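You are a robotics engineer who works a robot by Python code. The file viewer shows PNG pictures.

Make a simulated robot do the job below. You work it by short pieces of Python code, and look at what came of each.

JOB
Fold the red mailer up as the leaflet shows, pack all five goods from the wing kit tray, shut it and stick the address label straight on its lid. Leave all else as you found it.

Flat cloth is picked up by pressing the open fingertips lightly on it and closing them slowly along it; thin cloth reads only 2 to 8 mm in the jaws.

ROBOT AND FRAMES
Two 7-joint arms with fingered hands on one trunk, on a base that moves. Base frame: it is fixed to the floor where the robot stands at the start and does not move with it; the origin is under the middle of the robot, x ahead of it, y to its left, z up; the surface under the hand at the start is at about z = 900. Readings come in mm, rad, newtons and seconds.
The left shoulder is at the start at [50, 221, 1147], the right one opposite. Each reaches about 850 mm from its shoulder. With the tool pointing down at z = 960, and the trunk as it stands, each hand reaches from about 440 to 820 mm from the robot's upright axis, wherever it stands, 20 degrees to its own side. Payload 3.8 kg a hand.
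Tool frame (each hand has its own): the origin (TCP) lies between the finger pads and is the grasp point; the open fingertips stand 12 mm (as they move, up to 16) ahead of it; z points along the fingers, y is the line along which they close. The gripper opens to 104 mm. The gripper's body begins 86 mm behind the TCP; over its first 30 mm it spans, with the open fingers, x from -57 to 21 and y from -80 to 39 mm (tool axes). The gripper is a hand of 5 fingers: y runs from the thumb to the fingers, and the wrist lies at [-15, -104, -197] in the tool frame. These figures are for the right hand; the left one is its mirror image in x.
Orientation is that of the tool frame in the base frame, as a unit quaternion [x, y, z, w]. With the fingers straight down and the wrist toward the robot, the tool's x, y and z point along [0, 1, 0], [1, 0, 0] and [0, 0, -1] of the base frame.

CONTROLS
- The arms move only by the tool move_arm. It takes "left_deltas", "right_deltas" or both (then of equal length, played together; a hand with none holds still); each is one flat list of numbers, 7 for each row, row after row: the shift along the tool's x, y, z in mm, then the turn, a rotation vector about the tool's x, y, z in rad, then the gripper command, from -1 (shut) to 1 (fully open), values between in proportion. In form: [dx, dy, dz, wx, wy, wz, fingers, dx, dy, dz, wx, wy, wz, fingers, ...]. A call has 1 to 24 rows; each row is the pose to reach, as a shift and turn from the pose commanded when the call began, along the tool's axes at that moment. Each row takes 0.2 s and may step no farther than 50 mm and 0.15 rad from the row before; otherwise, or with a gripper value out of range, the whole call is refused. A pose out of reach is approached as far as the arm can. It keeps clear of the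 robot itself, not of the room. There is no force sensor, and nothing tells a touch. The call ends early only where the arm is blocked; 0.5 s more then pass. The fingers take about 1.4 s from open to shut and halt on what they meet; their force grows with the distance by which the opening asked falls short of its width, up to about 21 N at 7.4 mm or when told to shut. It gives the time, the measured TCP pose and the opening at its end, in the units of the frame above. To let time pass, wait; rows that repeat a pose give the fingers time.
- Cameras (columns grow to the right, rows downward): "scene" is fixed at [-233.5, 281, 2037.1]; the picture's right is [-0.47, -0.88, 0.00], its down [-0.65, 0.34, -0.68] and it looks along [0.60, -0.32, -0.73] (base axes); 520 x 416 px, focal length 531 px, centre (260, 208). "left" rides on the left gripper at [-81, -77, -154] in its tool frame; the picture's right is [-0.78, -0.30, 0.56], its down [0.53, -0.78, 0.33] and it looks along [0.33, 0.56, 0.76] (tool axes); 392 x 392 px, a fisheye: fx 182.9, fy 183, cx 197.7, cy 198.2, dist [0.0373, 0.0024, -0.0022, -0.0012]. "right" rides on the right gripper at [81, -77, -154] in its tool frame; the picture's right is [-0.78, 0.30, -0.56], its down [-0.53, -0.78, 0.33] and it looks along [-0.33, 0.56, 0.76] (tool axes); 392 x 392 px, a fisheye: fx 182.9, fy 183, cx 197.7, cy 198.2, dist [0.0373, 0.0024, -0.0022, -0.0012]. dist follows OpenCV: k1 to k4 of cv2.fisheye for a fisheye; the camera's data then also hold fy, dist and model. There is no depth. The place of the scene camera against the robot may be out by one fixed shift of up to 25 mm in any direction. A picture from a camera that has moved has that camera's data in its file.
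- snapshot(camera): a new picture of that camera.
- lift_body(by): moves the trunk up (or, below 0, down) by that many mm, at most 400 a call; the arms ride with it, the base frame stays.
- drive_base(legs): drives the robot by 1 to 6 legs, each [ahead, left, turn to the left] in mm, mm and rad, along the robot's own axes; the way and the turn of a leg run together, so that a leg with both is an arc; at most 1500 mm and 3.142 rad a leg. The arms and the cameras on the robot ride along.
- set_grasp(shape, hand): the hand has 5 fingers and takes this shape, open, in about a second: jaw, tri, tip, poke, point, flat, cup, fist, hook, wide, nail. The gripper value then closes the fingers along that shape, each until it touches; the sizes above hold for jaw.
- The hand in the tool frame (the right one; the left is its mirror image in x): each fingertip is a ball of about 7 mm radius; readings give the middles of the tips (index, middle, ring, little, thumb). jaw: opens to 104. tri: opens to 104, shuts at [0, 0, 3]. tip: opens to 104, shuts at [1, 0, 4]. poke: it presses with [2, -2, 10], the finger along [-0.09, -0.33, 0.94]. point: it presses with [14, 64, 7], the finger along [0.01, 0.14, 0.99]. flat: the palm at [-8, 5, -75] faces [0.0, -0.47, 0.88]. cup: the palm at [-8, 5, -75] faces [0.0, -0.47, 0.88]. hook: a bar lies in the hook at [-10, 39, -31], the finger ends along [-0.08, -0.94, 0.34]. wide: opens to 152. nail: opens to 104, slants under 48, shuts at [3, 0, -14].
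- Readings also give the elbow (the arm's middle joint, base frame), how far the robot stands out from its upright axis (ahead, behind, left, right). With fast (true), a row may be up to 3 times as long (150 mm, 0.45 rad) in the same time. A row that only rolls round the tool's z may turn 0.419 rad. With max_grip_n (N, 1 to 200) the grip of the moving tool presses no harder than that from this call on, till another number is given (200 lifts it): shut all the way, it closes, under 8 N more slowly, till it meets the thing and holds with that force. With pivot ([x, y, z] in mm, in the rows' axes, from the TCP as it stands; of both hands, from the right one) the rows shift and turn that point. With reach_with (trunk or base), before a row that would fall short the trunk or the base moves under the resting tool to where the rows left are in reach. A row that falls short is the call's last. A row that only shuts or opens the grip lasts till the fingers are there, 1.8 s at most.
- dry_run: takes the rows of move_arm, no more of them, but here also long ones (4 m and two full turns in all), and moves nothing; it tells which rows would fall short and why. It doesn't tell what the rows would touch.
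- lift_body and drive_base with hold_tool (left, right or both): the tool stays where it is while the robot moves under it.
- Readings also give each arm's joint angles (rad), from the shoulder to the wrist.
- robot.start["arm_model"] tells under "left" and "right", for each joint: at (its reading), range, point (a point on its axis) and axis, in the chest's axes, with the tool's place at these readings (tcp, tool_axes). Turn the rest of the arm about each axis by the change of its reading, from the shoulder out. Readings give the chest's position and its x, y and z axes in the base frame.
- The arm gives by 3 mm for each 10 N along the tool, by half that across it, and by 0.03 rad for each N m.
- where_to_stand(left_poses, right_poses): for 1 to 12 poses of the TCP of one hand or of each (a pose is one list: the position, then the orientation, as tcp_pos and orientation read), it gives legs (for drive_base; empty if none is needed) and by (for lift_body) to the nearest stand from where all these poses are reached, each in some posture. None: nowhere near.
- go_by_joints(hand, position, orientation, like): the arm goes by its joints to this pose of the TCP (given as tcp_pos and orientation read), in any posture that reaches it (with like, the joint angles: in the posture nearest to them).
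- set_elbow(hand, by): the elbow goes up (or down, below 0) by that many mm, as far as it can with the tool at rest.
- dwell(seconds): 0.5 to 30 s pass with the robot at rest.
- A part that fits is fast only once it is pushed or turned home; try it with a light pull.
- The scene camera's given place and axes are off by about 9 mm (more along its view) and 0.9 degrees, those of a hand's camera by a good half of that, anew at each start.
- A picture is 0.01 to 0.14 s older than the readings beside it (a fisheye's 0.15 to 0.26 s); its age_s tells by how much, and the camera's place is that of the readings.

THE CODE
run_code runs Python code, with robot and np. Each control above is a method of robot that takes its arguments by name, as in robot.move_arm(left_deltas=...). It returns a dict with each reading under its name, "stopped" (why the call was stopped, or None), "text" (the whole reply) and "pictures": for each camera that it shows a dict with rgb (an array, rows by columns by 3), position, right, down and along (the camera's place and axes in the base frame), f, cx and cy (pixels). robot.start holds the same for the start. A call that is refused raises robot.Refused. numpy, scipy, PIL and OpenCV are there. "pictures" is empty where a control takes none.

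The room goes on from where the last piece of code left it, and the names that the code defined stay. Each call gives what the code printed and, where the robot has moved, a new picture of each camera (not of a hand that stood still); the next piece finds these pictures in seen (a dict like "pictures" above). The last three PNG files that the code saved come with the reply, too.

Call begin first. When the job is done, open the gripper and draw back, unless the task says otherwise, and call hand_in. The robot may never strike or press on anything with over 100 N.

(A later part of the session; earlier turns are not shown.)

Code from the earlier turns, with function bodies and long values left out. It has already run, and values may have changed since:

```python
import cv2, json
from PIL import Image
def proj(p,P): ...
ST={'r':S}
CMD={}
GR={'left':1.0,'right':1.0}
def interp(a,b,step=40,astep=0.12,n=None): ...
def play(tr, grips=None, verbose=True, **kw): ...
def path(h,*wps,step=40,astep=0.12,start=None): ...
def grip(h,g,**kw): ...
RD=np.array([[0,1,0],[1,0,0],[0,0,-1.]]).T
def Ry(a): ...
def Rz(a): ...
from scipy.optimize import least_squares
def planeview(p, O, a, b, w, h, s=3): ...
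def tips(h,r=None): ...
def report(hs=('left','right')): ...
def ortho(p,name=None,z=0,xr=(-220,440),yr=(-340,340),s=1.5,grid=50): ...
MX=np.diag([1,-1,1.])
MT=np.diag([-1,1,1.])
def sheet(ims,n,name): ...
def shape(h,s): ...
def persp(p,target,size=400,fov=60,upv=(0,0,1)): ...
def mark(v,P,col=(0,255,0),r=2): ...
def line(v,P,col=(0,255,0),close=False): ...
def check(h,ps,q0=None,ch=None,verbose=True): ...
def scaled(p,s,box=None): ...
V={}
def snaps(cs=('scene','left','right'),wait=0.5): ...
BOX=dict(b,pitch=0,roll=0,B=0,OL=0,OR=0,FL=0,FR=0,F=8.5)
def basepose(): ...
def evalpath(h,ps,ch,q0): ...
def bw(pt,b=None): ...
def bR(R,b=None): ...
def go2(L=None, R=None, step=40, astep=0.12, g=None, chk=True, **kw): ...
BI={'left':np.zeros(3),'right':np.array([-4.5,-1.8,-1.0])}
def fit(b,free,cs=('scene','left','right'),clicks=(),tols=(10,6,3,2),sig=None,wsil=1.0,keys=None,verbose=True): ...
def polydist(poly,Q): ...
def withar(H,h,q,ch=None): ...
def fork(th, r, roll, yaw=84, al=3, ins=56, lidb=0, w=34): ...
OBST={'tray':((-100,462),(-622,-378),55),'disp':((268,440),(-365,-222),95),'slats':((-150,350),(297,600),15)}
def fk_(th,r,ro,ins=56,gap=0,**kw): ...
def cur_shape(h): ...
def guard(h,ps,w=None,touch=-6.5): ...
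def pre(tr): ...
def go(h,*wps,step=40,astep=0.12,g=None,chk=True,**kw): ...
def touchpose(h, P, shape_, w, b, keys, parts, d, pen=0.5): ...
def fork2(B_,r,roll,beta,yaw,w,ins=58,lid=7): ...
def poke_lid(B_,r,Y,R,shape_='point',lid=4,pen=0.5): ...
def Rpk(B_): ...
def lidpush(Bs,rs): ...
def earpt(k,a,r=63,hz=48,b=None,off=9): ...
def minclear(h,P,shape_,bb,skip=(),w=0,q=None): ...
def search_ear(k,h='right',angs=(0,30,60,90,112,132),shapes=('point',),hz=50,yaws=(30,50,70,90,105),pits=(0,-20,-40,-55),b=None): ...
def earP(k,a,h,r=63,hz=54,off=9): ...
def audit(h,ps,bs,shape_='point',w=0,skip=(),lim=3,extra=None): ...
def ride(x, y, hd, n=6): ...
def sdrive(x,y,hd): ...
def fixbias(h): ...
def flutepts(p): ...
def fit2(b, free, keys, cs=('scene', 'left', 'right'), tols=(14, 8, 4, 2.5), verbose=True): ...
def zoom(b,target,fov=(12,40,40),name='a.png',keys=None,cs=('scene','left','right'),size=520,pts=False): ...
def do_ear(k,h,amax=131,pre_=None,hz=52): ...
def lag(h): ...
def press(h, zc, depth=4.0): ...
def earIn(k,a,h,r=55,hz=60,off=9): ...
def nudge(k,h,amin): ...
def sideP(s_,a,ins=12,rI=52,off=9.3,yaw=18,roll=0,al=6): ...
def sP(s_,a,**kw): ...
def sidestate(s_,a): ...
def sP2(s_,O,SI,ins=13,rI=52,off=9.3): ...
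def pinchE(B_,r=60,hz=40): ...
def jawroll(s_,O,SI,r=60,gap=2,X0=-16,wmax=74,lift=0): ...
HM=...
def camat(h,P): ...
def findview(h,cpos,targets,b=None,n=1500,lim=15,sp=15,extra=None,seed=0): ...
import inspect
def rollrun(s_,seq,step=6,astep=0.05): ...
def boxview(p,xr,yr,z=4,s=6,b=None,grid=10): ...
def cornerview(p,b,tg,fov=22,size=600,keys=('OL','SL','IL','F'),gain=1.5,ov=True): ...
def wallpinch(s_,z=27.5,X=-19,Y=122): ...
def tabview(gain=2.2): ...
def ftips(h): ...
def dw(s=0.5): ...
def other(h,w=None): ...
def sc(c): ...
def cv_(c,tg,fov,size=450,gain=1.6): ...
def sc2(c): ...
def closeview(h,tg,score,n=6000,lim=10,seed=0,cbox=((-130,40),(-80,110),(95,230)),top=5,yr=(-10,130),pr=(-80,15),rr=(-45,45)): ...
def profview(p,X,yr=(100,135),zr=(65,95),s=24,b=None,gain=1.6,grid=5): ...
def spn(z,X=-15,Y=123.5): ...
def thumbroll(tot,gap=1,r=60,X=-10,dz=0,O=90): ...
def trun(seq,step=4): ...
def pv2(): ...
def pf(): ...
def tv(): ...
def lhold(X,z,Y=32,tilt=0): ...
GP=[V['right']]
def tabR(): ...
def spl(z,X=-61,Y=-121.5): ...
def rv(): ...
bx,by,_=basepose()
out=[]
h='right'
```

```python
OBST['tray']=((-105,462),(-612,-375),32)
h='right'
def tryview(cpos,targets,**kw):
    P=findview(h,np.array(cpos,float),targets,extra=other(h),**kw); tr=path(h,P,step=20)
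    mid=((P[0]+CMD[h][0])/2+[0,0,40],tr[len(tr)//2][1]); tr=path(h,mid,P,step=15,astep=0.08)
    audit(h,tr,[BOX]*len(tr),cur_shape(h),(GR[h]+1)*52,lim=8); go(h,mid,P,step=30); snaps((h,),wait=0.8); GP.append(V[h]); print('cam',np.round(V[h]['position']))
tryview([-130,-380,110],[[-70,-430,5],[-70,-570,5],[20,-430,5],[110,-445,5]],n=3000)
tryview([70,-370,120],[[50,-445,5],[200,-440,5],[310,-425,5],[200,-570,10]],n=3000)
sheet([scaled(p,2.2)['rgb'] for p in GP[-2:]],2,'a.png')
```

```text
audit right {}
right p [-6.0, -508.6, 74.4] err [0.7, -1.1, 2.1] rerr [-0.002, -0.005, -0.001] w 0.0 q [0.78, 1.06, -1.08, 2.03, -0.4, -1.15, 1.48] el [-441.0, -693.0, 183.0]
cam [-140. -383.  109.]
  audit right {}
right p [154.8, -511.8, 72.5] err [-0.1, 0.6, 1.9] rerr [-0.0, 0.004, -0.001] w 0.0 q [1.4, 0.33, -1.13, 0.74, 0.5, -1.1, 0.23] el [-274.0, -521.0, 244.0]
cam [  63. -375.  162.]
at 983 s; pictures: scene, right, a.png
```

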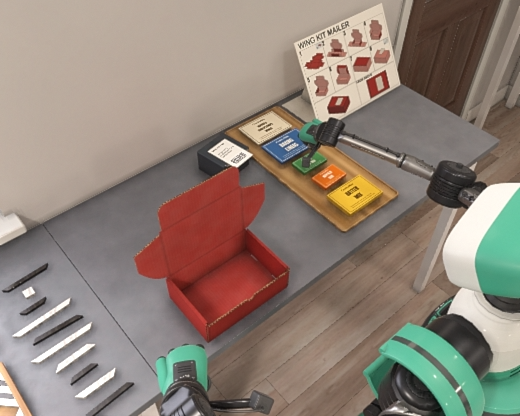

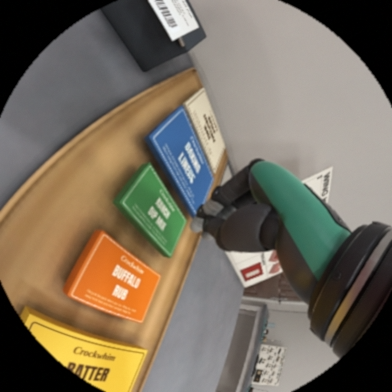

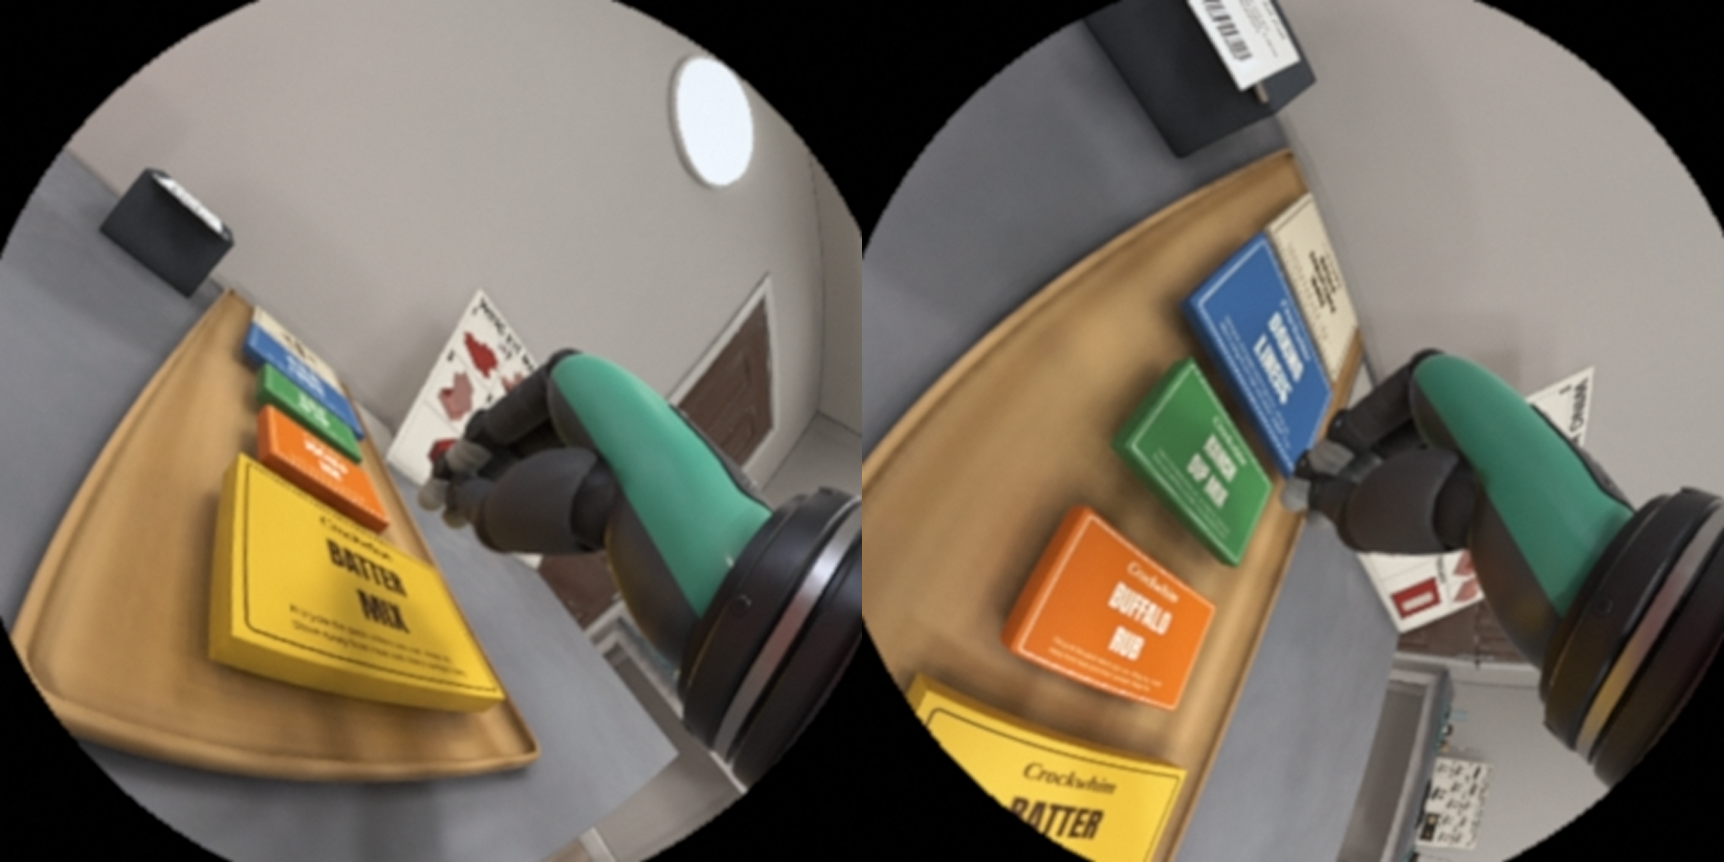

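```python
from scipy.spatial import ConvexHull
from scipy import ndimage as ndi
def cub(g):
    x,y,yaw,W_,L_,z0,z1=g[:7]; c=np.array([[i*W_/2,j*L_/2,z] for z in (z0,z1) for i,j in ((-1,-1),(1,-1),(1,1),(-1,1))])
    return c@Rz(yaw).T+[x,y,0]
CE=[(0,1),(1,2),(2,3),(3,0),(4,5),(5,6),(6,7),(7,4),(0,4),(1,5),(2,6),(3,7)]
def cmask(rgb,name):
    f=cv2.GaussianBlur(rgb.astype(np.float32),(0,0),0.6); r,g,b=f[...,0],f[...,1],f[...,2]; s=r+g+b+1
    if name=='yellow': return ((g-b)/s-0.235)*(s>120)-(s<=120)*0.1-np.maximum(0,0.70-g/(r+1))*3
    if name=='orange': return np.minimum((r-g)/s-0.2,(g-b)/s-0.05)
    if name=='green': return (g-r)/s-0.03-np.maximum(0,(b-r)/s-0.06)*3
    if name=='blue': return (b-r)/s-0.03
    if name=='cream': return np.minimum((b/(r+1)-0.62),(s-330)/500)
def silh(p,g):
    # silhouette edges of the cuboid as 3D segments
    C=cub(g); c=p['position']; F=[(0,3,2,1),(4,5,6,7),(0,1,5,4),(1,2,6,5),(2,3,7,6),(3,0,4,7)]; m=C.mean(0); vis=[]
    for f in F:
        fc=C[list(f)].mean(0); vis.append((c-fc)@(fc-m)>0)
    E=[]
    for a,b_ in CE:
        n=sum(v for f,v in zip(F,vis) if a in f and b_ in f)
        if n==1: E.append((a,b_))
    return E
def fitgood(name,g0,pics,free=range(7),R0=(8,5,3),sig=(20,20,5,15,15,3,10),verbose=True,others=()):
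    g=np.array(g0,float); M=[cmask(p['rgb'],name).astype(np.float32) for p in pics]; free=list(free)
    for R_ in R0:
        obs=[]
        for p,m in zip(pics,M):
            C=cub(g); cen=proj(p,C.mean(0)); dark=cv2.GaussianBlur(p['rgb'].astype(np.float32).sum(2),(0,0),0.6)
            for a,b_ in silh(p,g):
                n=max(2,int(np.linalg.norm(proj(p,C[a])-proj(p,C[b_]))/3))
                for t in np.linspace(0.12,0.88,min(n,14)):
                    X=C[a]*(1-t)+C[b_]*t; u=proj(p,X); d=proj(p,X+(C[b_]-C[a])*0.01)-u; d/=np.linalg.norm(d)+1e-9; nn=np.array([d[1],-d[0]])
                    if nn@(u-cen)<0: nn=-nn
                    if not(3<u[0]<p['rgb'].shape[1]-4 and 3<u[1]<p['rgb'].shape[0]-4): continue
                    if p['name']!='scene' and (np.linalg.norm(u-[198,198])>196 or polydist(HM[p['name']],np.array([[u[0],u[1],0]]))[0]<4): continue
                    s=np.arange(-R_,R_+0.1,0.25); U=u+s[:,None]*nn; v=ndi.map_coordinates(m,[U[:,1],U[:,0]],order=1)
                    k=np.where((v[:-1]>0)&(v[1:]<=0))[0]
                    if len(k)==0: continue
                    k=k[-1]; e=u+(s[k]+0.25*v[k]/(v[k]-v[k+1]))*nn; obs.append((p,a,b_,t,e,nn))
        def res(x):
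            gg=g.copy(); gg[free]=x; C=cub(gg); r=np.array([(proj(p,C[a]*(1-t)+C[b_]*t)-e)@nn for p,a,b_,t,e,nn in obs]); s=R_/4
            return np.r_[np.sign(r)*s*np.sqrt(np.log1p((r/s)**2)),(x-np.array(g0)[free])/np.array(sig)[free]]
        o=least_squares(res,g[free],max_nfev=8); g[free]=o.x
    if verbose: print(name,np.round(g,1),len(obs),'rms %.2f'%np.sqrt(np.mean(o.fun**2)))
    return g
G={'yellow':[-24,-500,0,98,143,5,25],'orange':[79,-495,1,60,94,5,25],'green':[164,-496,0,60,98,5,25],'blue':[265,-499,0,100,147,5,20],'cream':[380,-500,0,108,150,5,12]}
snaps(('scene',),wait=0)
pics=[GP[0],GP[1]]+GP[3:]+[V['scene']]
for k in G: G[k]=fitgood(k,G[k],pics)
def drawg(v,GG=None):
    for k,g in (GG or G).items():
        C=cub(g)
        for a,b_ in CE: line(v,C[a],C[b_],(255,0,255))
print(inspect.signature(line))
ims=[]
for p in GP[-4:]:
    v=scaled(p,2.0); drawg(v); ims.append(v['rgb'])
sheet(ims,2,'a.png')
```

```text
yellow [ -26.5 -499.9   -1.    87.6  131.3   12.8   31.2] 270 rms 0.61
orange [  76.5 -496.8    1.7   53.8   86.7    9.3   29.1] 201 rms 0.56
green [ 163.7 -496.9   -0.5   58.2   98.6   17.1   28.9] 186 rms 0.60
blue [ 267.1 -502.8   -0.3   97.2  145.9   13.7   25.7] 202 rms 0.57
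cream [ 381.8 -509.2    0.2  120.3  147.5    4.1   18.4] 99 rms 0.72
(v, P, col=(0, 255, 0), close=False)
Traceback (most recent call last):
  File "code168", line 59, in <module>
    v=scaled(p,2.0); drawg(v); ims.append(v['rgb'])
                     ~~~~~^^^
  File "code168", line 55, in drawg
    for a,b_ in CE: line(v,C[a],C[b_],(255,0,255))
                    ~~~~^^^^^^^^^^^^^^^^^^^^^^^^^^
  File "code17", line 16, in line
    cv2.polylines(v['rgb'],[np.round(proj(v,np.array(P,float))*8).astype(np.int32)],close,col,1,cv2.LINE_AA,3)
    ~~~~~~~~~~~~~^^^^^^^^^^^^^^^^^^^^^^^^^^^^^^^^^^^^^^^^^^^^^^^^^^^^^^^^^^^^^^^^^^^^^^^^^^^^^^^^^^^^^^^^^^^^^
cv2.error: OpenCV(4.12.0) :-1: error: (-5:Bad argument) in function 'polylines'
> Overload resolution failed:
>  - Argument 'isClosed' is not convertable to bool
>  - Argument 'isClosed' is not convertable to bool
at 983 s; pictures: none, as the robot has not moved
```

```python
def drawg(v,GG=None):
    for k,g in (GG or G).items():
        C=cub(g)
        for a,b_ in CE: line(v,np.linspace(C[a],C[b_],6),(255,0,255))
ims=[]
for p in GP[-4:]:
    v=scaled(p,2.3); drawg(v); ims.append(v['rgb'])
sheet(ims,2,'a.png')
```

```text
at 983 s; pictures: a.png
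```

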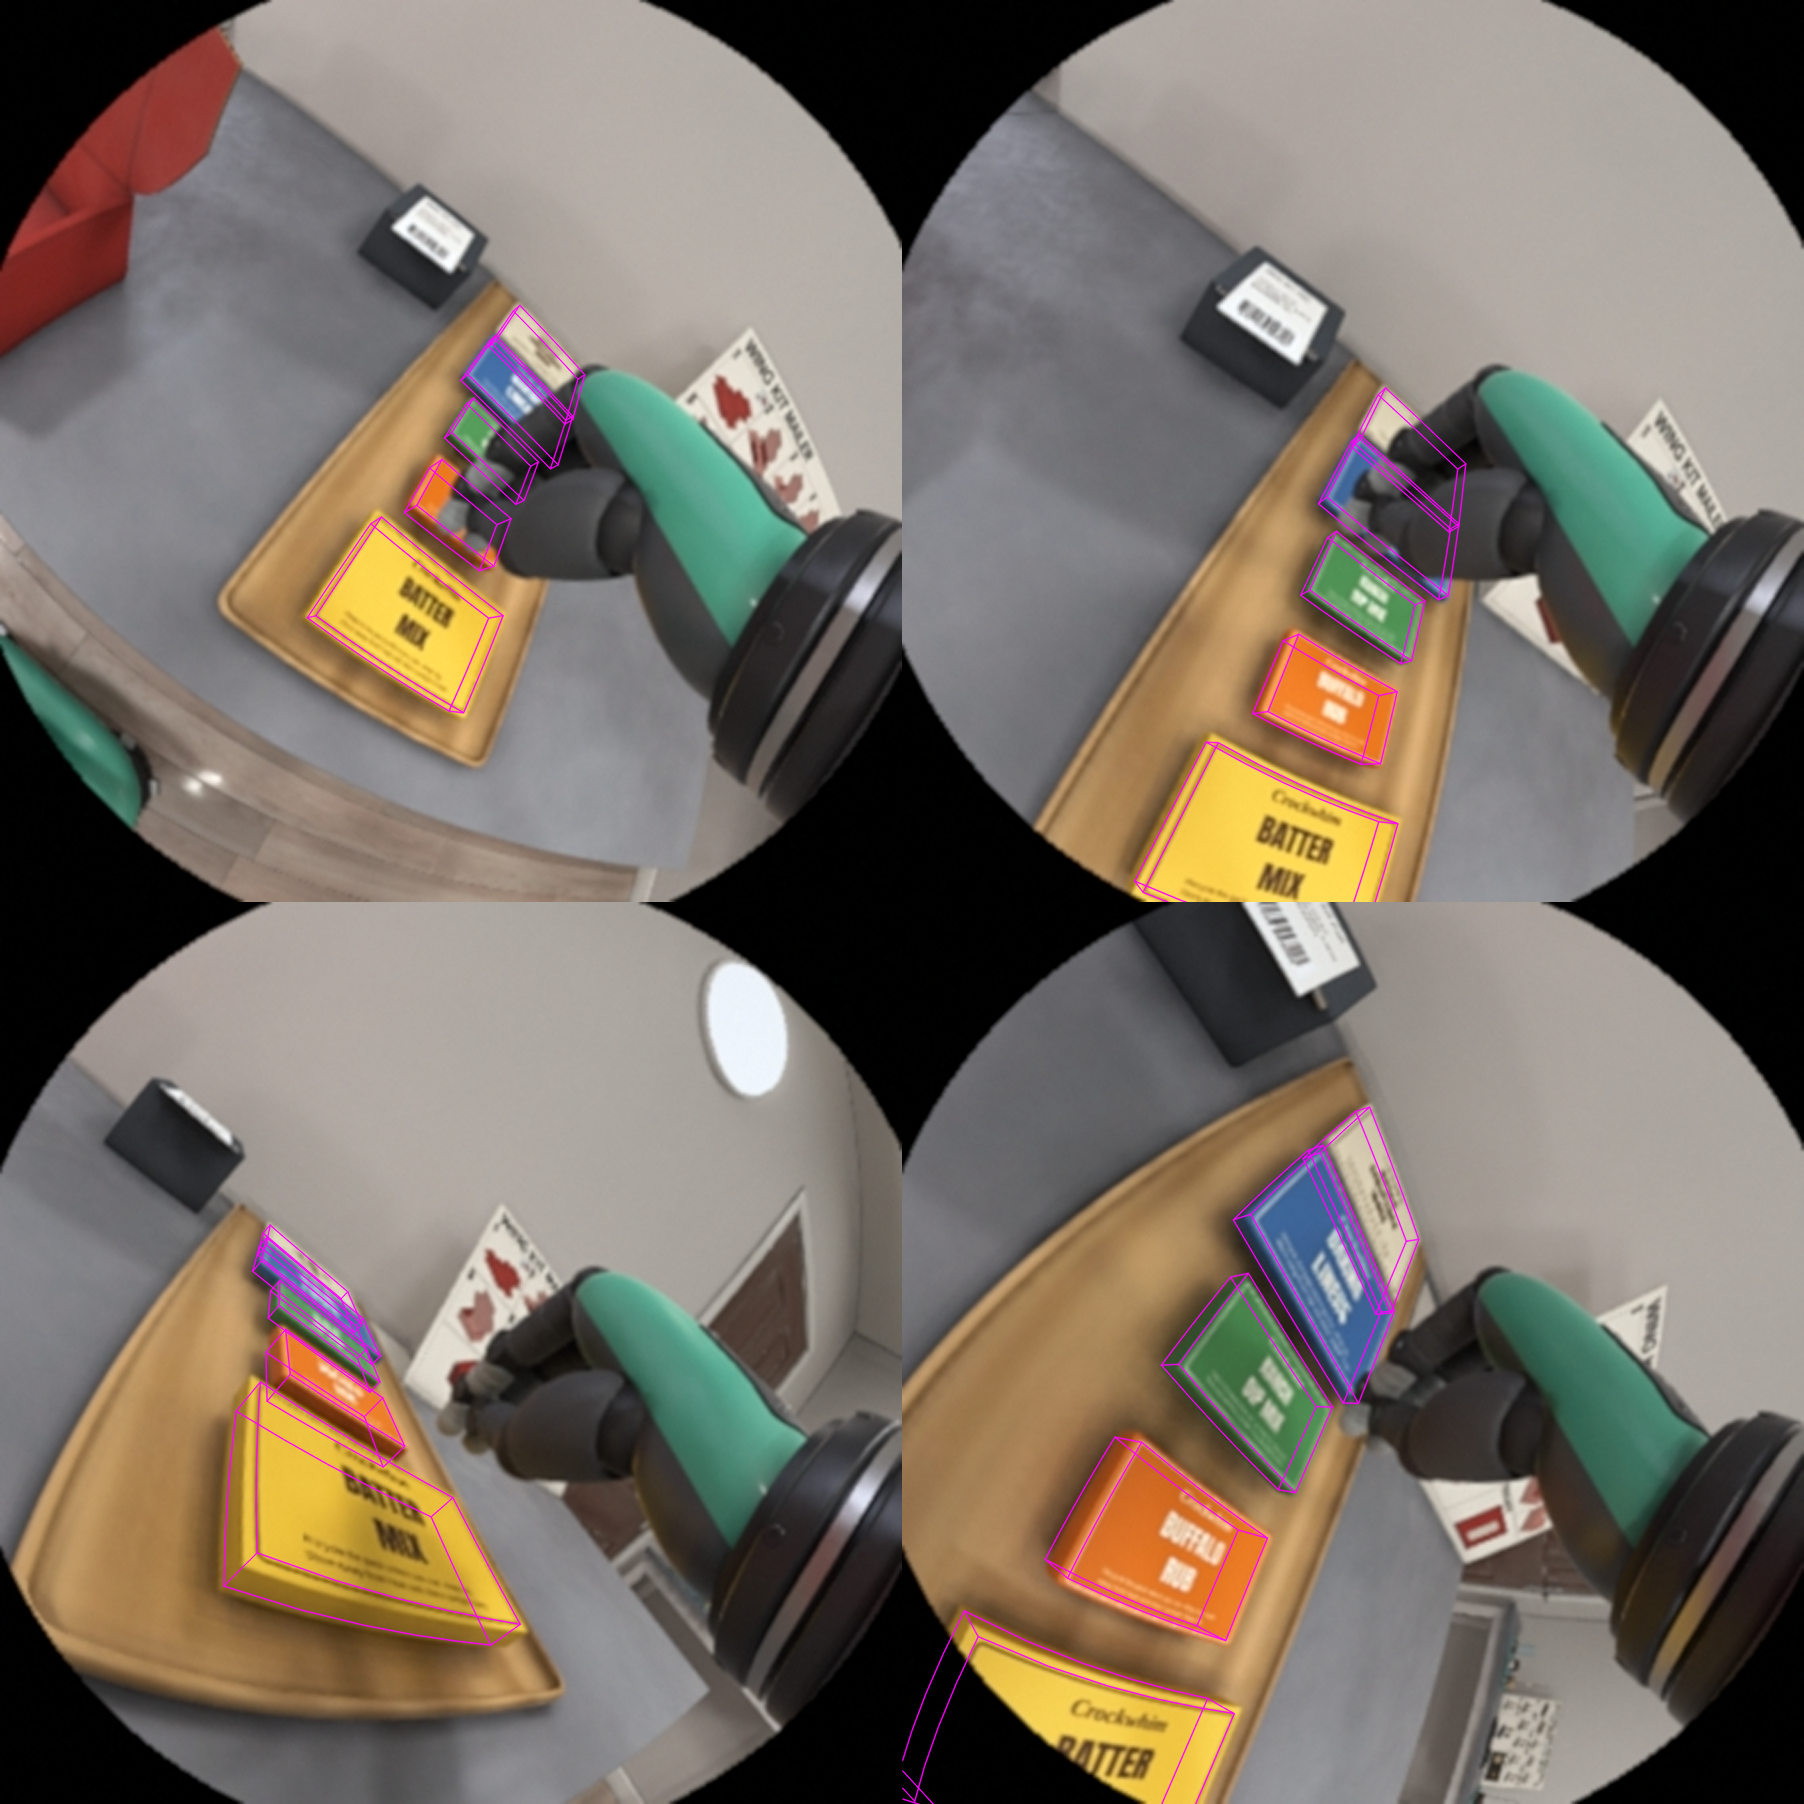

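```python
def patch(p,x,y,z,W_,L_,s=1.0):
    X,Y=np.meshgrid(x+np.arange(-W_/2,W_/2,1/s),y+np.arange(-L_/2,L_/2,1/s),indexing='ij'); P=np.stack([X,Y,np.full_like(X,z)],-1); uv=proj(p,P).astype(np.float32)
    ok=np.ones(X.shape,bool)
    if p['name']!='scene':
        m=np.zeros((392,392),np.uint8); cv2.circle(m,(198,198),200,1,-1); cv2.fillPoly(m,[np.round(np.array(HM[p['name']])).astype(np.int32)],0); m=cv2.erode(m,np.ones((7,7),np.uint8))
        ok=cv2.remap(m,uv[...,0],uv[...,1],cv2.INTER_NEAREST)>0
    return cv2.remap(p['rgb'].astype(np.float32).mean(2),uv[...,0],uv[...,1],cv2.INTER_LINEAR),ok
def sweep(x,y,W_,L_,pics,zs):
    sc=[]
    for z in zs:
        Ps=[patch(p,x,y,z,W_,L_) for p in pics]; Ps=[(cv2.GaussianBlur(a,(0,0),1.5)-cv2.GaussianBlur(a,(0,0),7),o) for a,o in Ps]; t=0;n=0
        for i in range(len(Ps)):
            for j in range(i):
                o=Ps[i][1]&Ps[j][1]
                if o.mean()>0.5: t+=np.corrcoef(Ps[i][0][o],Ps[j][0][o])[0,1]; n+=1
        sc.append(t/max(n,1))
    i=int(np.argmax(sc)); return zs[i],round(sc[i],2),n
ZT={}
for k,g in G.items():
    ZT[k]=sweep(g[0],g[1],g[3]-14,g[4]-14,pics,np.arange(6,42,1.0)); print(k,ZT[k])
ims=[ortho(GP[3],None,z=ZT['yellow'][0],xr=(-90,40),yr=(-590,-410),s=3.3,grid=10),ortho(GP[4],None,z=ZT['orange'][0],xr=(10,140),yr=(-590,-410),s=3.3,grid=10),ortho(GP[6],None,z=ZT['green'][0],xr=(100,230),yr=(-590,-410),s=3.3,grid=10),
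     ortho(GP[6],None,z=ZT['blue'][0],xr=(200,330),yr=(-590,-410),s=3.3,grid=10),ortho(V['scene'],None,z=ZT['blue'][0],xr=(200,330),yr=(-590,-410),s=3.3,grid=10),ortho(V['scene'],None,z=ZT['cream'][0],xr=(320,450),yr=(-590,-410),s=3.3,grid=10)]
sheet(ims,3,'a.png')
```

```text
yellow (np.float64(30.0), np.float64(0.84), 5)
orange (np.float64(29.0), np.float64(0.34), 10)
green (np.float64(29.0), np.float64(0.48), 6)
blue (np.float64(25.0), np.float64(0.61), 6)
cream (np.float64(22.0), np.float64(0.49), 6)
at 983 s; pictures: a.png
```

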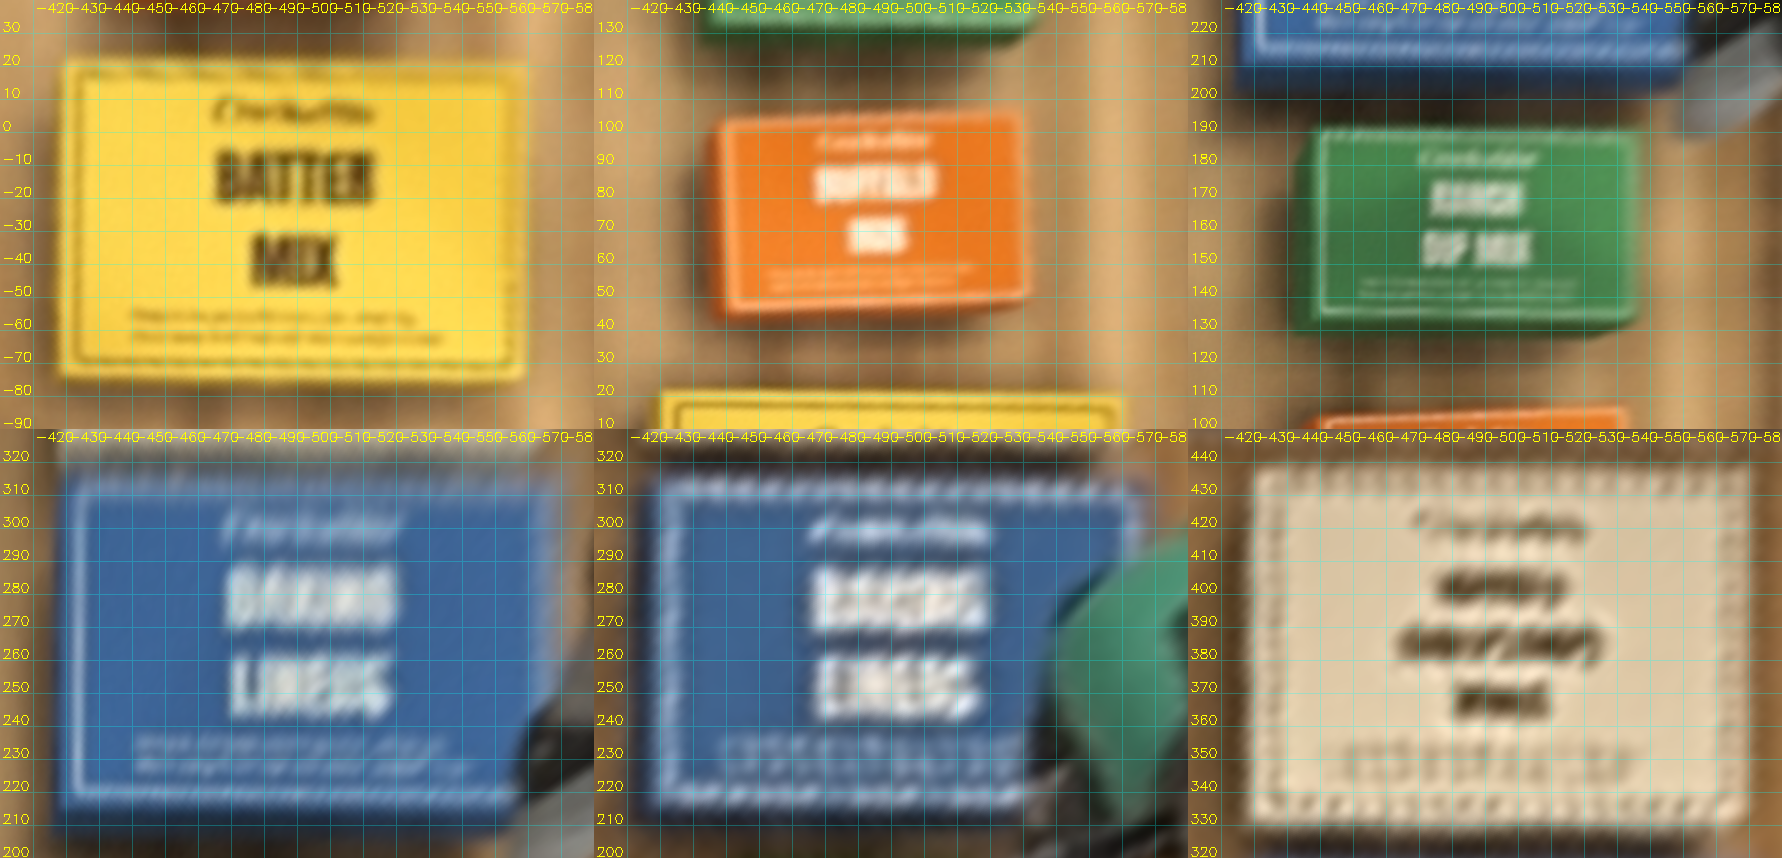

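```python
def vplane(p,X=None,Y=None,r=(0,1),zr=(-5,45),s=5,grid=10):
    if X is not None: O=[X,r[1],zr[1]]; a=[0,-1,0]
    else: O=[r[1],Y,zr[1]]; a=[-1,0,0]
    im=np.ascontiguousarray(planeview(p,O,a,[0,0,-1],r[1]-r[0],zr[1]-zr[0],s))
    for z in range(0,zr[1],5):
        v=int((zr[1]-z)*s); 
        for u in range(0,im.shape[1],25): cv2.circle(im,(u,v),1,(0,255,255),-1)
        cv2.putText(im,str(z),(2,v+4),0,0.4,(0,0,255),1)
    return im
ims=[vplane(GP[5],X=-74.5,r=(-590,-400),s=6),vplane(GP[5],Y=-427.5,r=(-110,80),s=6),vplane(GP[6],Y=-448.6,r=(30,220),s=6),vplane(GP[6],Y=-428.5,r=(200,390),s=6),vplane(GP[5],X=-102,r=(-560,-370),s=6)]
Image.fromarray(np.vstack(ims)).save('a.png')
print(sweep(0,-402,200,30,pics,np.arange(0,26,1.0)),sweep(120,-410,200,40,pics,np.arange(0,26,1.0)))
```

```text
(np.float64(7.0), np.float64(0.57), 10) (np.float64(6.0), np.float64(0.82), 15)
at 983 s; pictures: a.png
```

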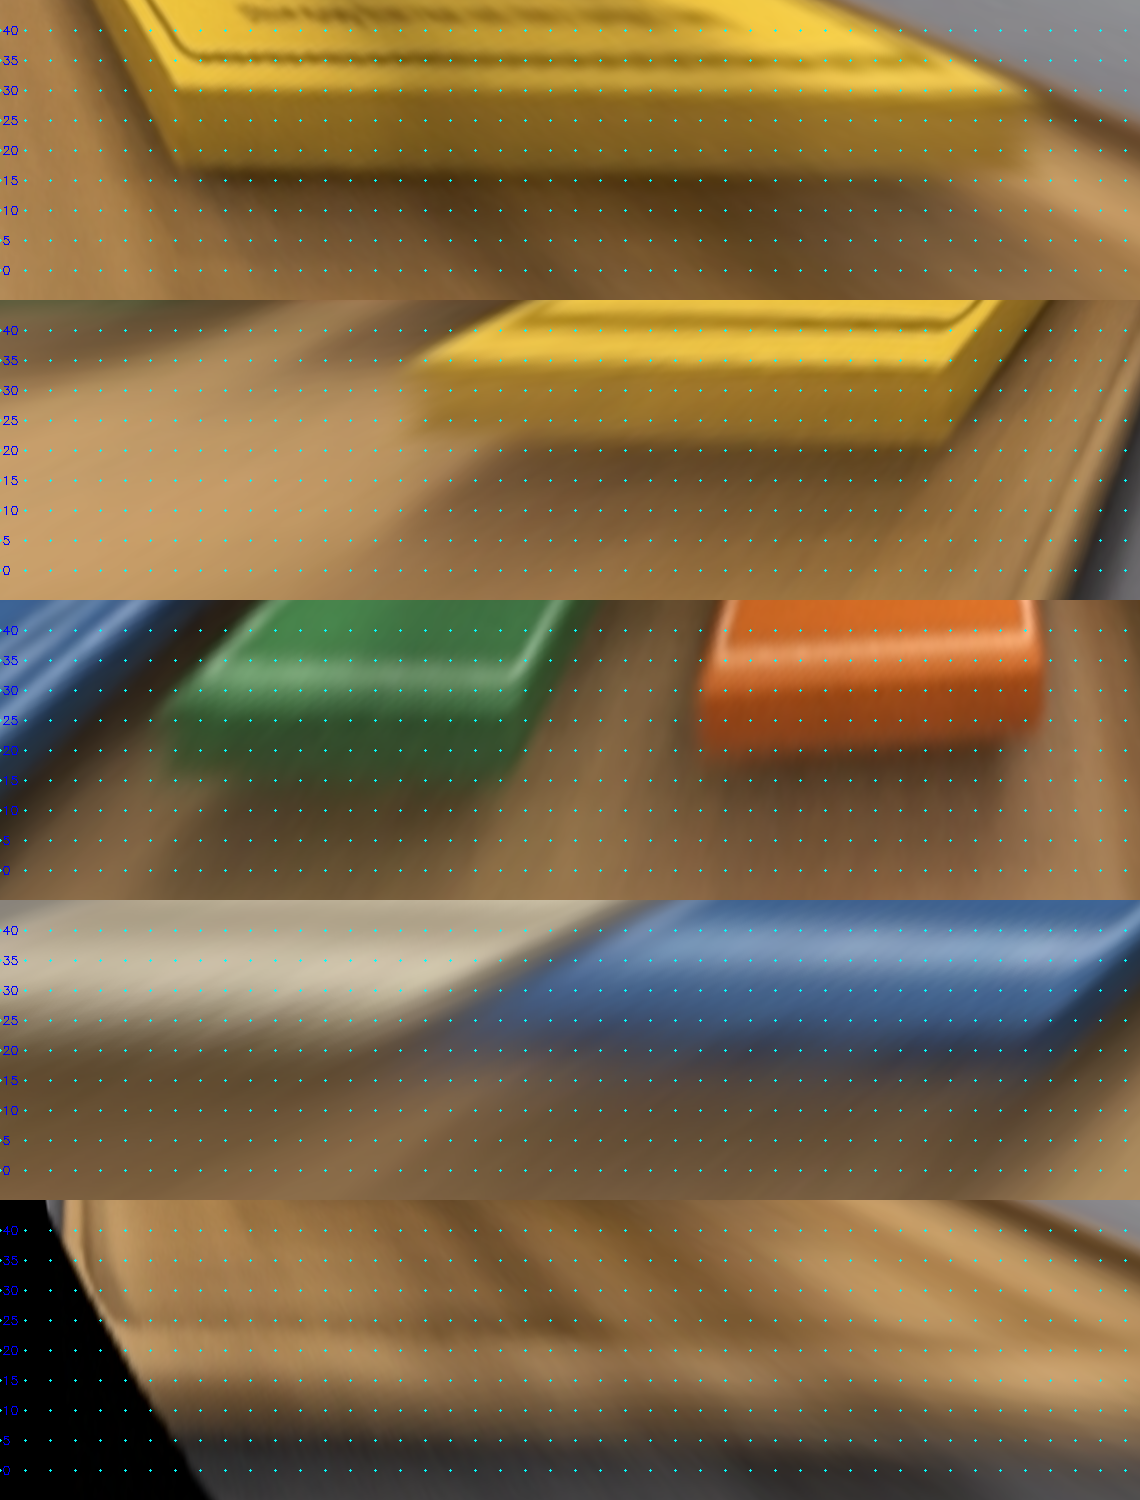

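```python
G={'yellow':[-26,-498.5,-0.5,97,141.5,16,30],'orange':[76,-496,2,59,92.5,16,29],'green':[162,-497.4,-0.7,59.5,98,16,29],'blue':[265.5,-503,0,100,150,16,25],'cream':[384,-505,0,110,152,16,22]}
go(h,CMD[h][0]+[-40,0,50],(np.array([-26,-500,110.]),RD),step=30)
shape(h,'wide'); dw(1.0)
WT={}
for g in (1,0.8,0.6,0.5,0.4,0.3,0.2):
    grip(h,g,verbose=False); dw(0.5); t=np.array(ST['r']['right_fingertips']); WT[g]=t; print(g,ST['r']['right_width'],t.tolist())
grip(h,0.5,verbose=False)
```

```text
right p [-25.3, -502.7, 109.5] err [0.7, -2.7, -0.5] rerr [-0.002, -0.007, 0.004] w 0.0 q [1.09, 1.0, -0.85, 1.81, 0.93, -1.32, 0.65] el [-400.0, -685.0, 221.0]
1 151.8 [[6.1, 82.0, -14.1], [-12.2, 83.1, -12.0], [-27.1, 82.5, -16.2], [-45.5, 77.9, -38.1], [0.5, -83.4, -15.0]]
0.8 136.9 [[5.2, 75.0, -8.1], [-11.3, 75.2, -6.8], [-26.7, 76.3, -10.4], [-44.0, 72.3, -30.9], [0.0, -76.7, -8.3]]
0.6 121.2 [[6.0, 66.8, -1.7], [-11.2, 68.0, -0.9], [-27.4, 68.8, -5.6], [-43.3, 66.5, -25.3], [-0.3, -68.3, -3.2]]
0.5 113.6 [[6.4, 63.2, 0.1], [-11.6, 63.4, 0.8], [-26.8, 65.4, -1.6], [-43.3, 62.0, -23.1], [0.6, -64.0, -1.4]]
0.4 105.7 [[6.0, 60.2, 2.4], [-10.7, 59.4, 3.3], [-26.8, 61.1, 0.7], [-43.3, 59.5, -20.4], [-0.6, -61.3, 1.3]]
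0.3 97.0 [[6.2, 54.1, 3.9], [-10.4, 57.3, 4.5], [-27.8, 56.5, -0.2], [-43.3, 55.5, -18.4], [-0.3, -56.8, 1.3]]
0.2 92.0 [[6.3, 53.2, 4.2], [-11.4, 51.9, 3.9], [-27.9, 53.9, -0.4], [-42.5, 48.5, -15.4], [-0.4, -53.6, 2.9]]
at 998 s; pictures: scene, right
```

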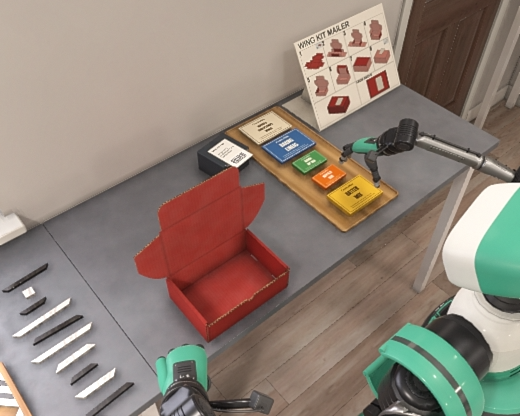

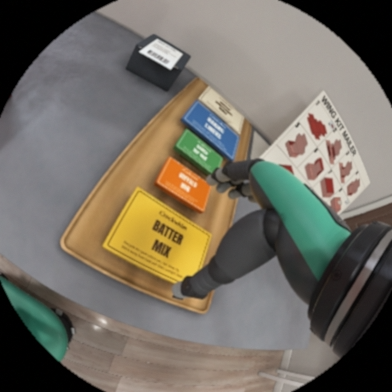

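```python
OBST['tray']=((-105,462),(-612,-375),3)
def ww(w): return float(np.clip(w/76-1,-1,1))
def gpose(k,z,dx=0,pit=-1.5,dy=3):
    g=G[k]; R=Rz(g[2])@Ry(pit)@RD; return (np.array([g[0],g[1],0])+Rz(g[2])@[dx,dy,z]-BI['right'],R)
def gview(k,fov=60,size=640,c='right',gain=1.0):
    v=persp(V[c],np.array([G[k][0],G[k][1],G[k][6]]),size,fov); drawg(v,{k:G[k]}); t=tips('right'); mark(v,t,(0,255,0),2); return v['rgb']
BI['right']=np.zeros(3)
go(h,gpose('yellow',55,dx=-1.5),step=20,g=ww(109)); fixbias(h)
go(h,gpose('yellow',40,dx=-1.5),step=8); snaps(('right','scene'),wait=0.6); i1=gview('yellow')
print(tips(h))
sheet([i1,gview('yellow',10,c='scene')],2,'a.png')
```

```text
right p [-26.2, -496.7, 53.3] err [1.2, -1.2, -1.7] rerr [0.0, 0.001, 0.002] w 108.4 q [0.97, 1.01, -0.89, 1.82, 0.83, -1.2, 0.71] el [-410.0, -685.0, 207.0]
  bias right [ 0.79 -0.88 -1.05]
right p [-27.0, -495.3, 41.5] err [1.2, -0.6, 0.4] rerr [0.0, 0.001, 0.002] w 108.4 q [0.97, 1.01, -0.92, 1.82, 0.81, -1.17, 0.73] el [-411.0, -689.0, 206.0]
[[  35.1  -489.9    41.99]
 [  35.13 -506.8    39.99]
 [  35.31 -524.2    44.  ]
 [  30.79 -538.77   63.99]
 [ -88.82 -494.91   40.02]]
at 1001 s; pictures: scene, right, a.png
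```

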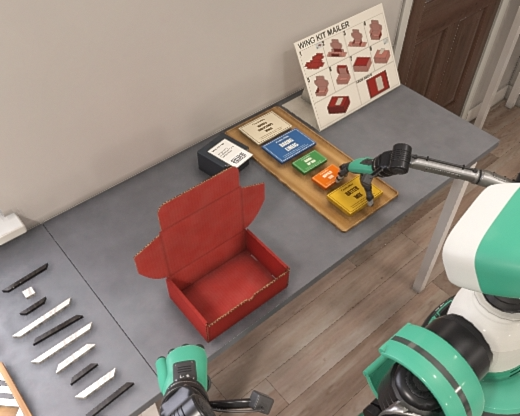

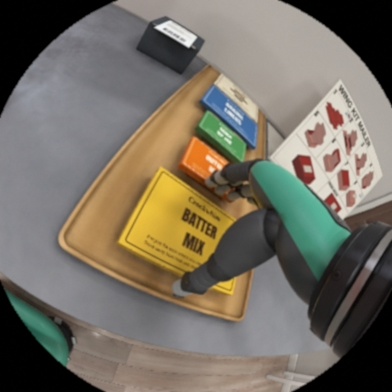

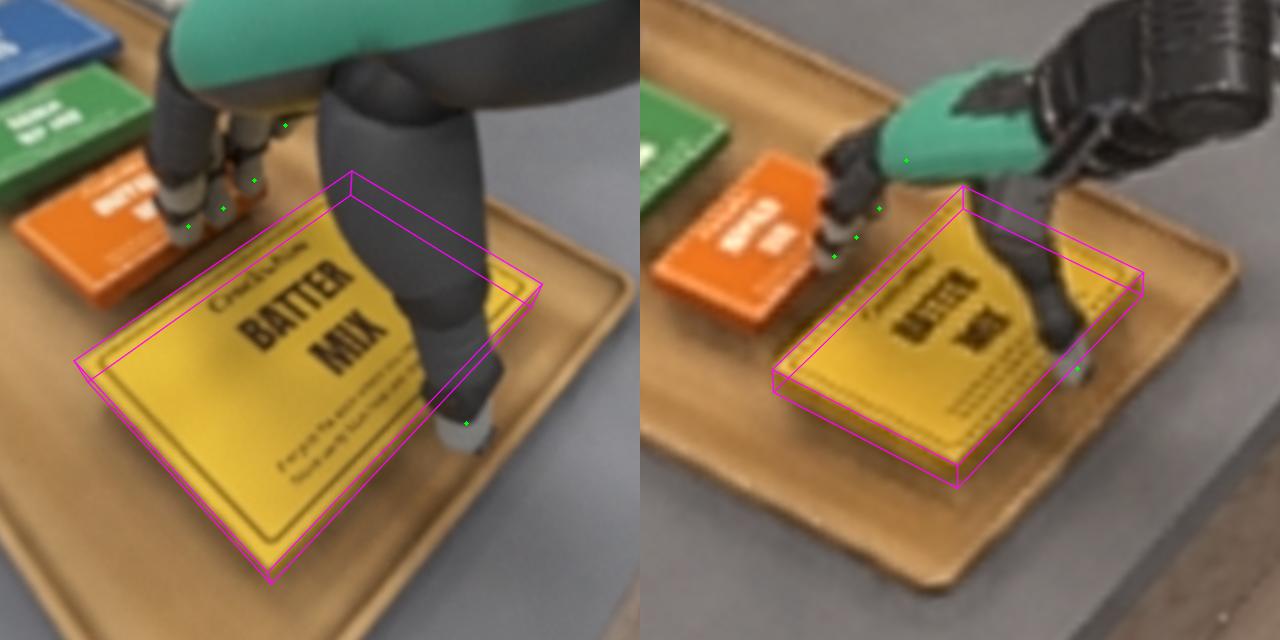

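```python
BI['right']=np.array([1,-0.7,0.])
for z in (30,27,25,23,21):
    play({h:interp(CMD[h],gpose('yellow',z,dx=-0.5),4)},verbose=False); dw(); print(z,np.round(lag(h),1),np.round(tips(h)[:,2],1))
    if lag(h)[2]>2.5: break
play({h:interp(CMD[h],gpose('yellow',26,dx=0),4)},verbose=False)
grip(h,ww(100),verbose=False,max_grip_n=15); dw()
grip(h,ww(80),verbose=False); dw(0.8); print(ST['r']['right_width'],np.round(lag(h),1),np.round(tips(h),1).tolist())
go(h,CMD[h][0]+[0,0,16],step=5); go(h,CMD[h][0]+[0,0,40],step=15)
snaps(('right','scene'),wait=0.6); print(ST['r']['right_width'])
GH=list(G['yellow']); GH[5]+=56; GH[6]+=56; G['yellow']=GH
sheet([gview('yellow'),gview('yellow',10,c='scene')],2,'a.png')
```

```text
30 [ 2.  -2.1 -0.6] [29.9 27.9 31.9 51.9 27.9]
27 [ 1.6 -0.6  0.3] [27.8 25.8 29.8 49.8 25.8]
25 [-0.2 -0.5 -0.7] [24.8 22.8 26.8 46.8 22.8]
23 [-0.4 -0.9 -0.1] [23.4 21.4 25.4 45.4 21.4]
21 [ 1.1 -1.8  0.8] [22.3 20.3 24.3 44.3 20.3]
95.3 [-0.1 -0.6  1.9] [[24.9, -488.6, 24.5], [23.0, -507.1, 24.9], [23.1, -523.7, 29.2], [18.5, -537.1, 42.4], [-83.0, -493.8, 23.7]]
right p [-26.6, -495.0, 42.5] err [0.4, -0.2, 0.5] rerr [-0.001, -0.001, 0.003] w 95.3 q [0.97, 1.01, -0.91, 1.82, 0.82, -1.17, 0.73] el [-408.0, -687.0, 204.0]
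right p [-27.7, -493.6, 81.7] err [-0.7, 1.2, -0.3] rerr [-0.001, -0.001, 0.003] w 95.3 q [1.02, 1.01, -0.88, 1.84, 0.87, -1.26, 0.7] el [-404.0, -688.0, 213.0]
95.3
at 1019 s; pictures: scene, right, a.png
```

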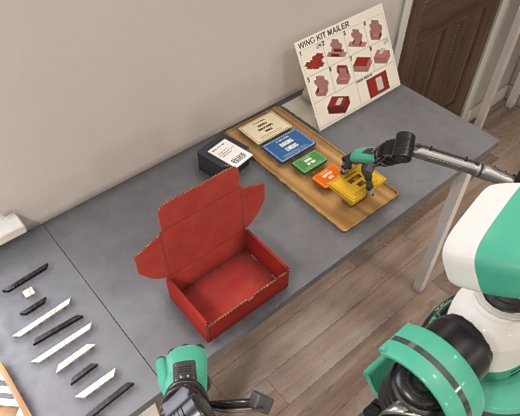

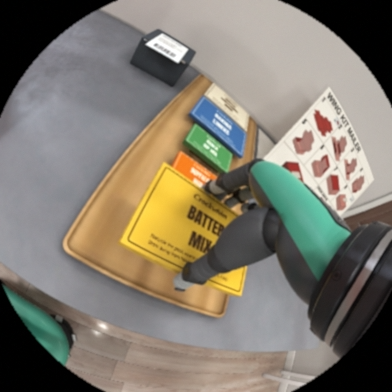

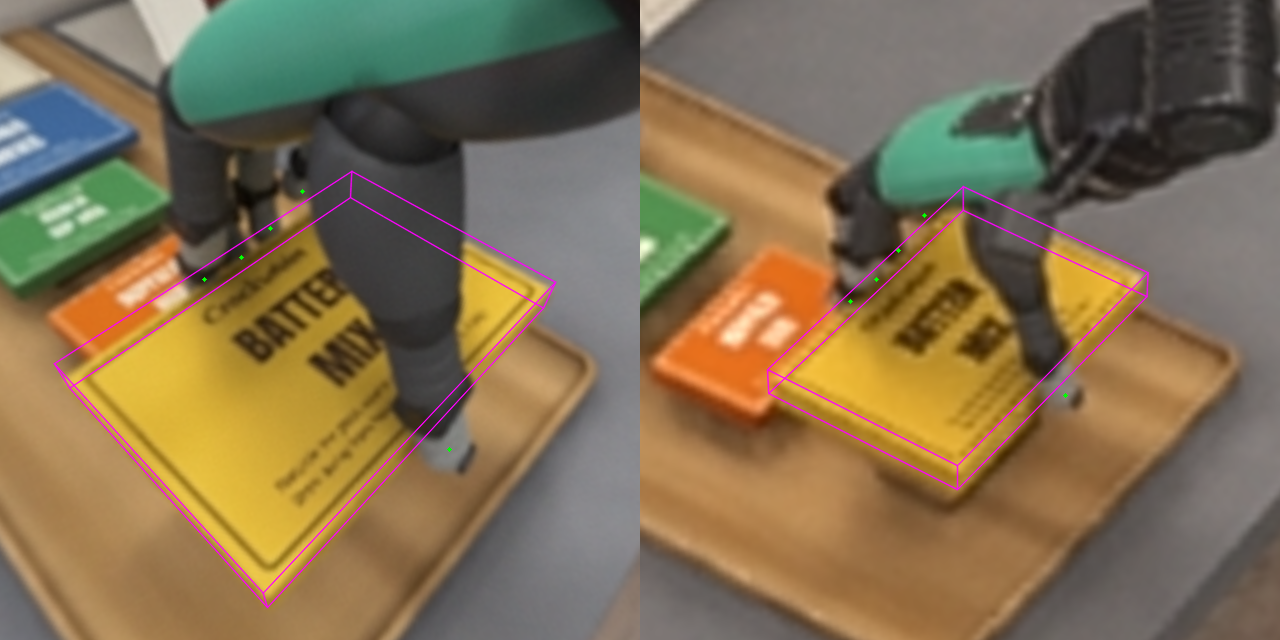

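```python
def bpose(X,Y,z,yaw=0,pit=-1.5): return (bw([X,Y,z])-BI['right'],bR(Rz(yaw)@Ry(pit)@RD))
BI['right']=np.zeros(3)
W=[(CMD[h][0]+[-10,0,60],CMD[h][1]),bpose(-12,-120,145),bpose(0,3,125)]
tr=path(h,*W,bpose(3,3,17),step=15); audit(h,tr,[BOX]*len(tr),'jaw',110,skip=('*-base','*-table'),lim=3,extra=other(h)); check(h,tr)
go(h,*W,step=30); fixbias(h)
snaps(('right','scene'),wait=0.5); b=fit(BOX,['x','y','yaw'],cs=('right','scene'))
assert abs(b['x']-BOX['x'])<4 and abs(b['y']-BOX['y'])<4
go(h,bpose(3,3,60),bpose(3,3,26),step=12); fixbias(h)
for z in (19,16,14.5):
    play({h:interp(CMD[h],bpose(3,3,z),4)},verbose=False); dw(); e=lag(h)[2]-BI[h][2]; print(z,round(e,1))
    if e>1.5: break
grip(h,ww(108),verbose=False); dw(0.6)
go(h,CMD[h][0]+[-1,0,30],step=8); go(h,CMD[h][0]+[-10,0,100],step=25)
snaps(('right','scene'),wait=0.6)
c=bw([1.5,0,0]); G['yellow']=[c[0],c[1],BOX['yaw'],97,141.5,3,17]
sheet([gview('yellow',70),gview('yellow',14,c='scene')],2,'a.png')
```

```text
audit right {'index-B': 8.7, 'middle-B': 8.5, 'ring-B': 8.1}
  check right True margin,joint,row (0.01, 2, 45) q end [1.3, -0.39, -1.34, 0.81, 0.45, -1.34, 1.23]
right p [-46.5, -11.3, 125.3] err [-1.6, 1.4, 0.3] rerr [-0.002, 0.004, 0.003] w 93.9 q [1.62, -0.35, -1.47, 0.89, 0.84, -1.42, 1.26] el [-291.0, -325.0, 301.0]
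  bias right [-3.18  2.09  0.5 ]
{'x': -43.3, 'y': -13.9, 'yaw': -1.1} {'right': (572, 753), 'scene': (302, 1542)}
right p [-37.9, -15.5, 25.0] err [0.8, -0.6, -0.5] rerr [-0.001, 0.002, -0.001] w 94.0 q [1.48, -0.37, -1.6, 0.81, 0.78, -1.27, 1.33] el [-298.0, -322.0, 252.0]
  bias right [ 1.98 -0.55 -1.2 ]
19 0.7
16 1.1
14.5 2.0
right p [-43.5, -12.9, 45.4] err [1.3, -0.7, -0.3] rerr [-0.003, -0.002, -0.001] w 105.9 q [1.51, -0.36, -1.57, 0.86, 0.78, -1.32, 1.33] el [-295.0, -322.0, 259.0]
right p [-54.8, -12.3, 146.5] err [0.1, -0.0, 0.8] rerr [-0.003, -0.002, -0.001] w 105.9 q [1.72, -0.33, -1.5, 0.95, 0.95, -1.46, 1.3] el [-291.0, -331.0, 317.0]
at 1038 s; pictures: scene, right, a.png
```

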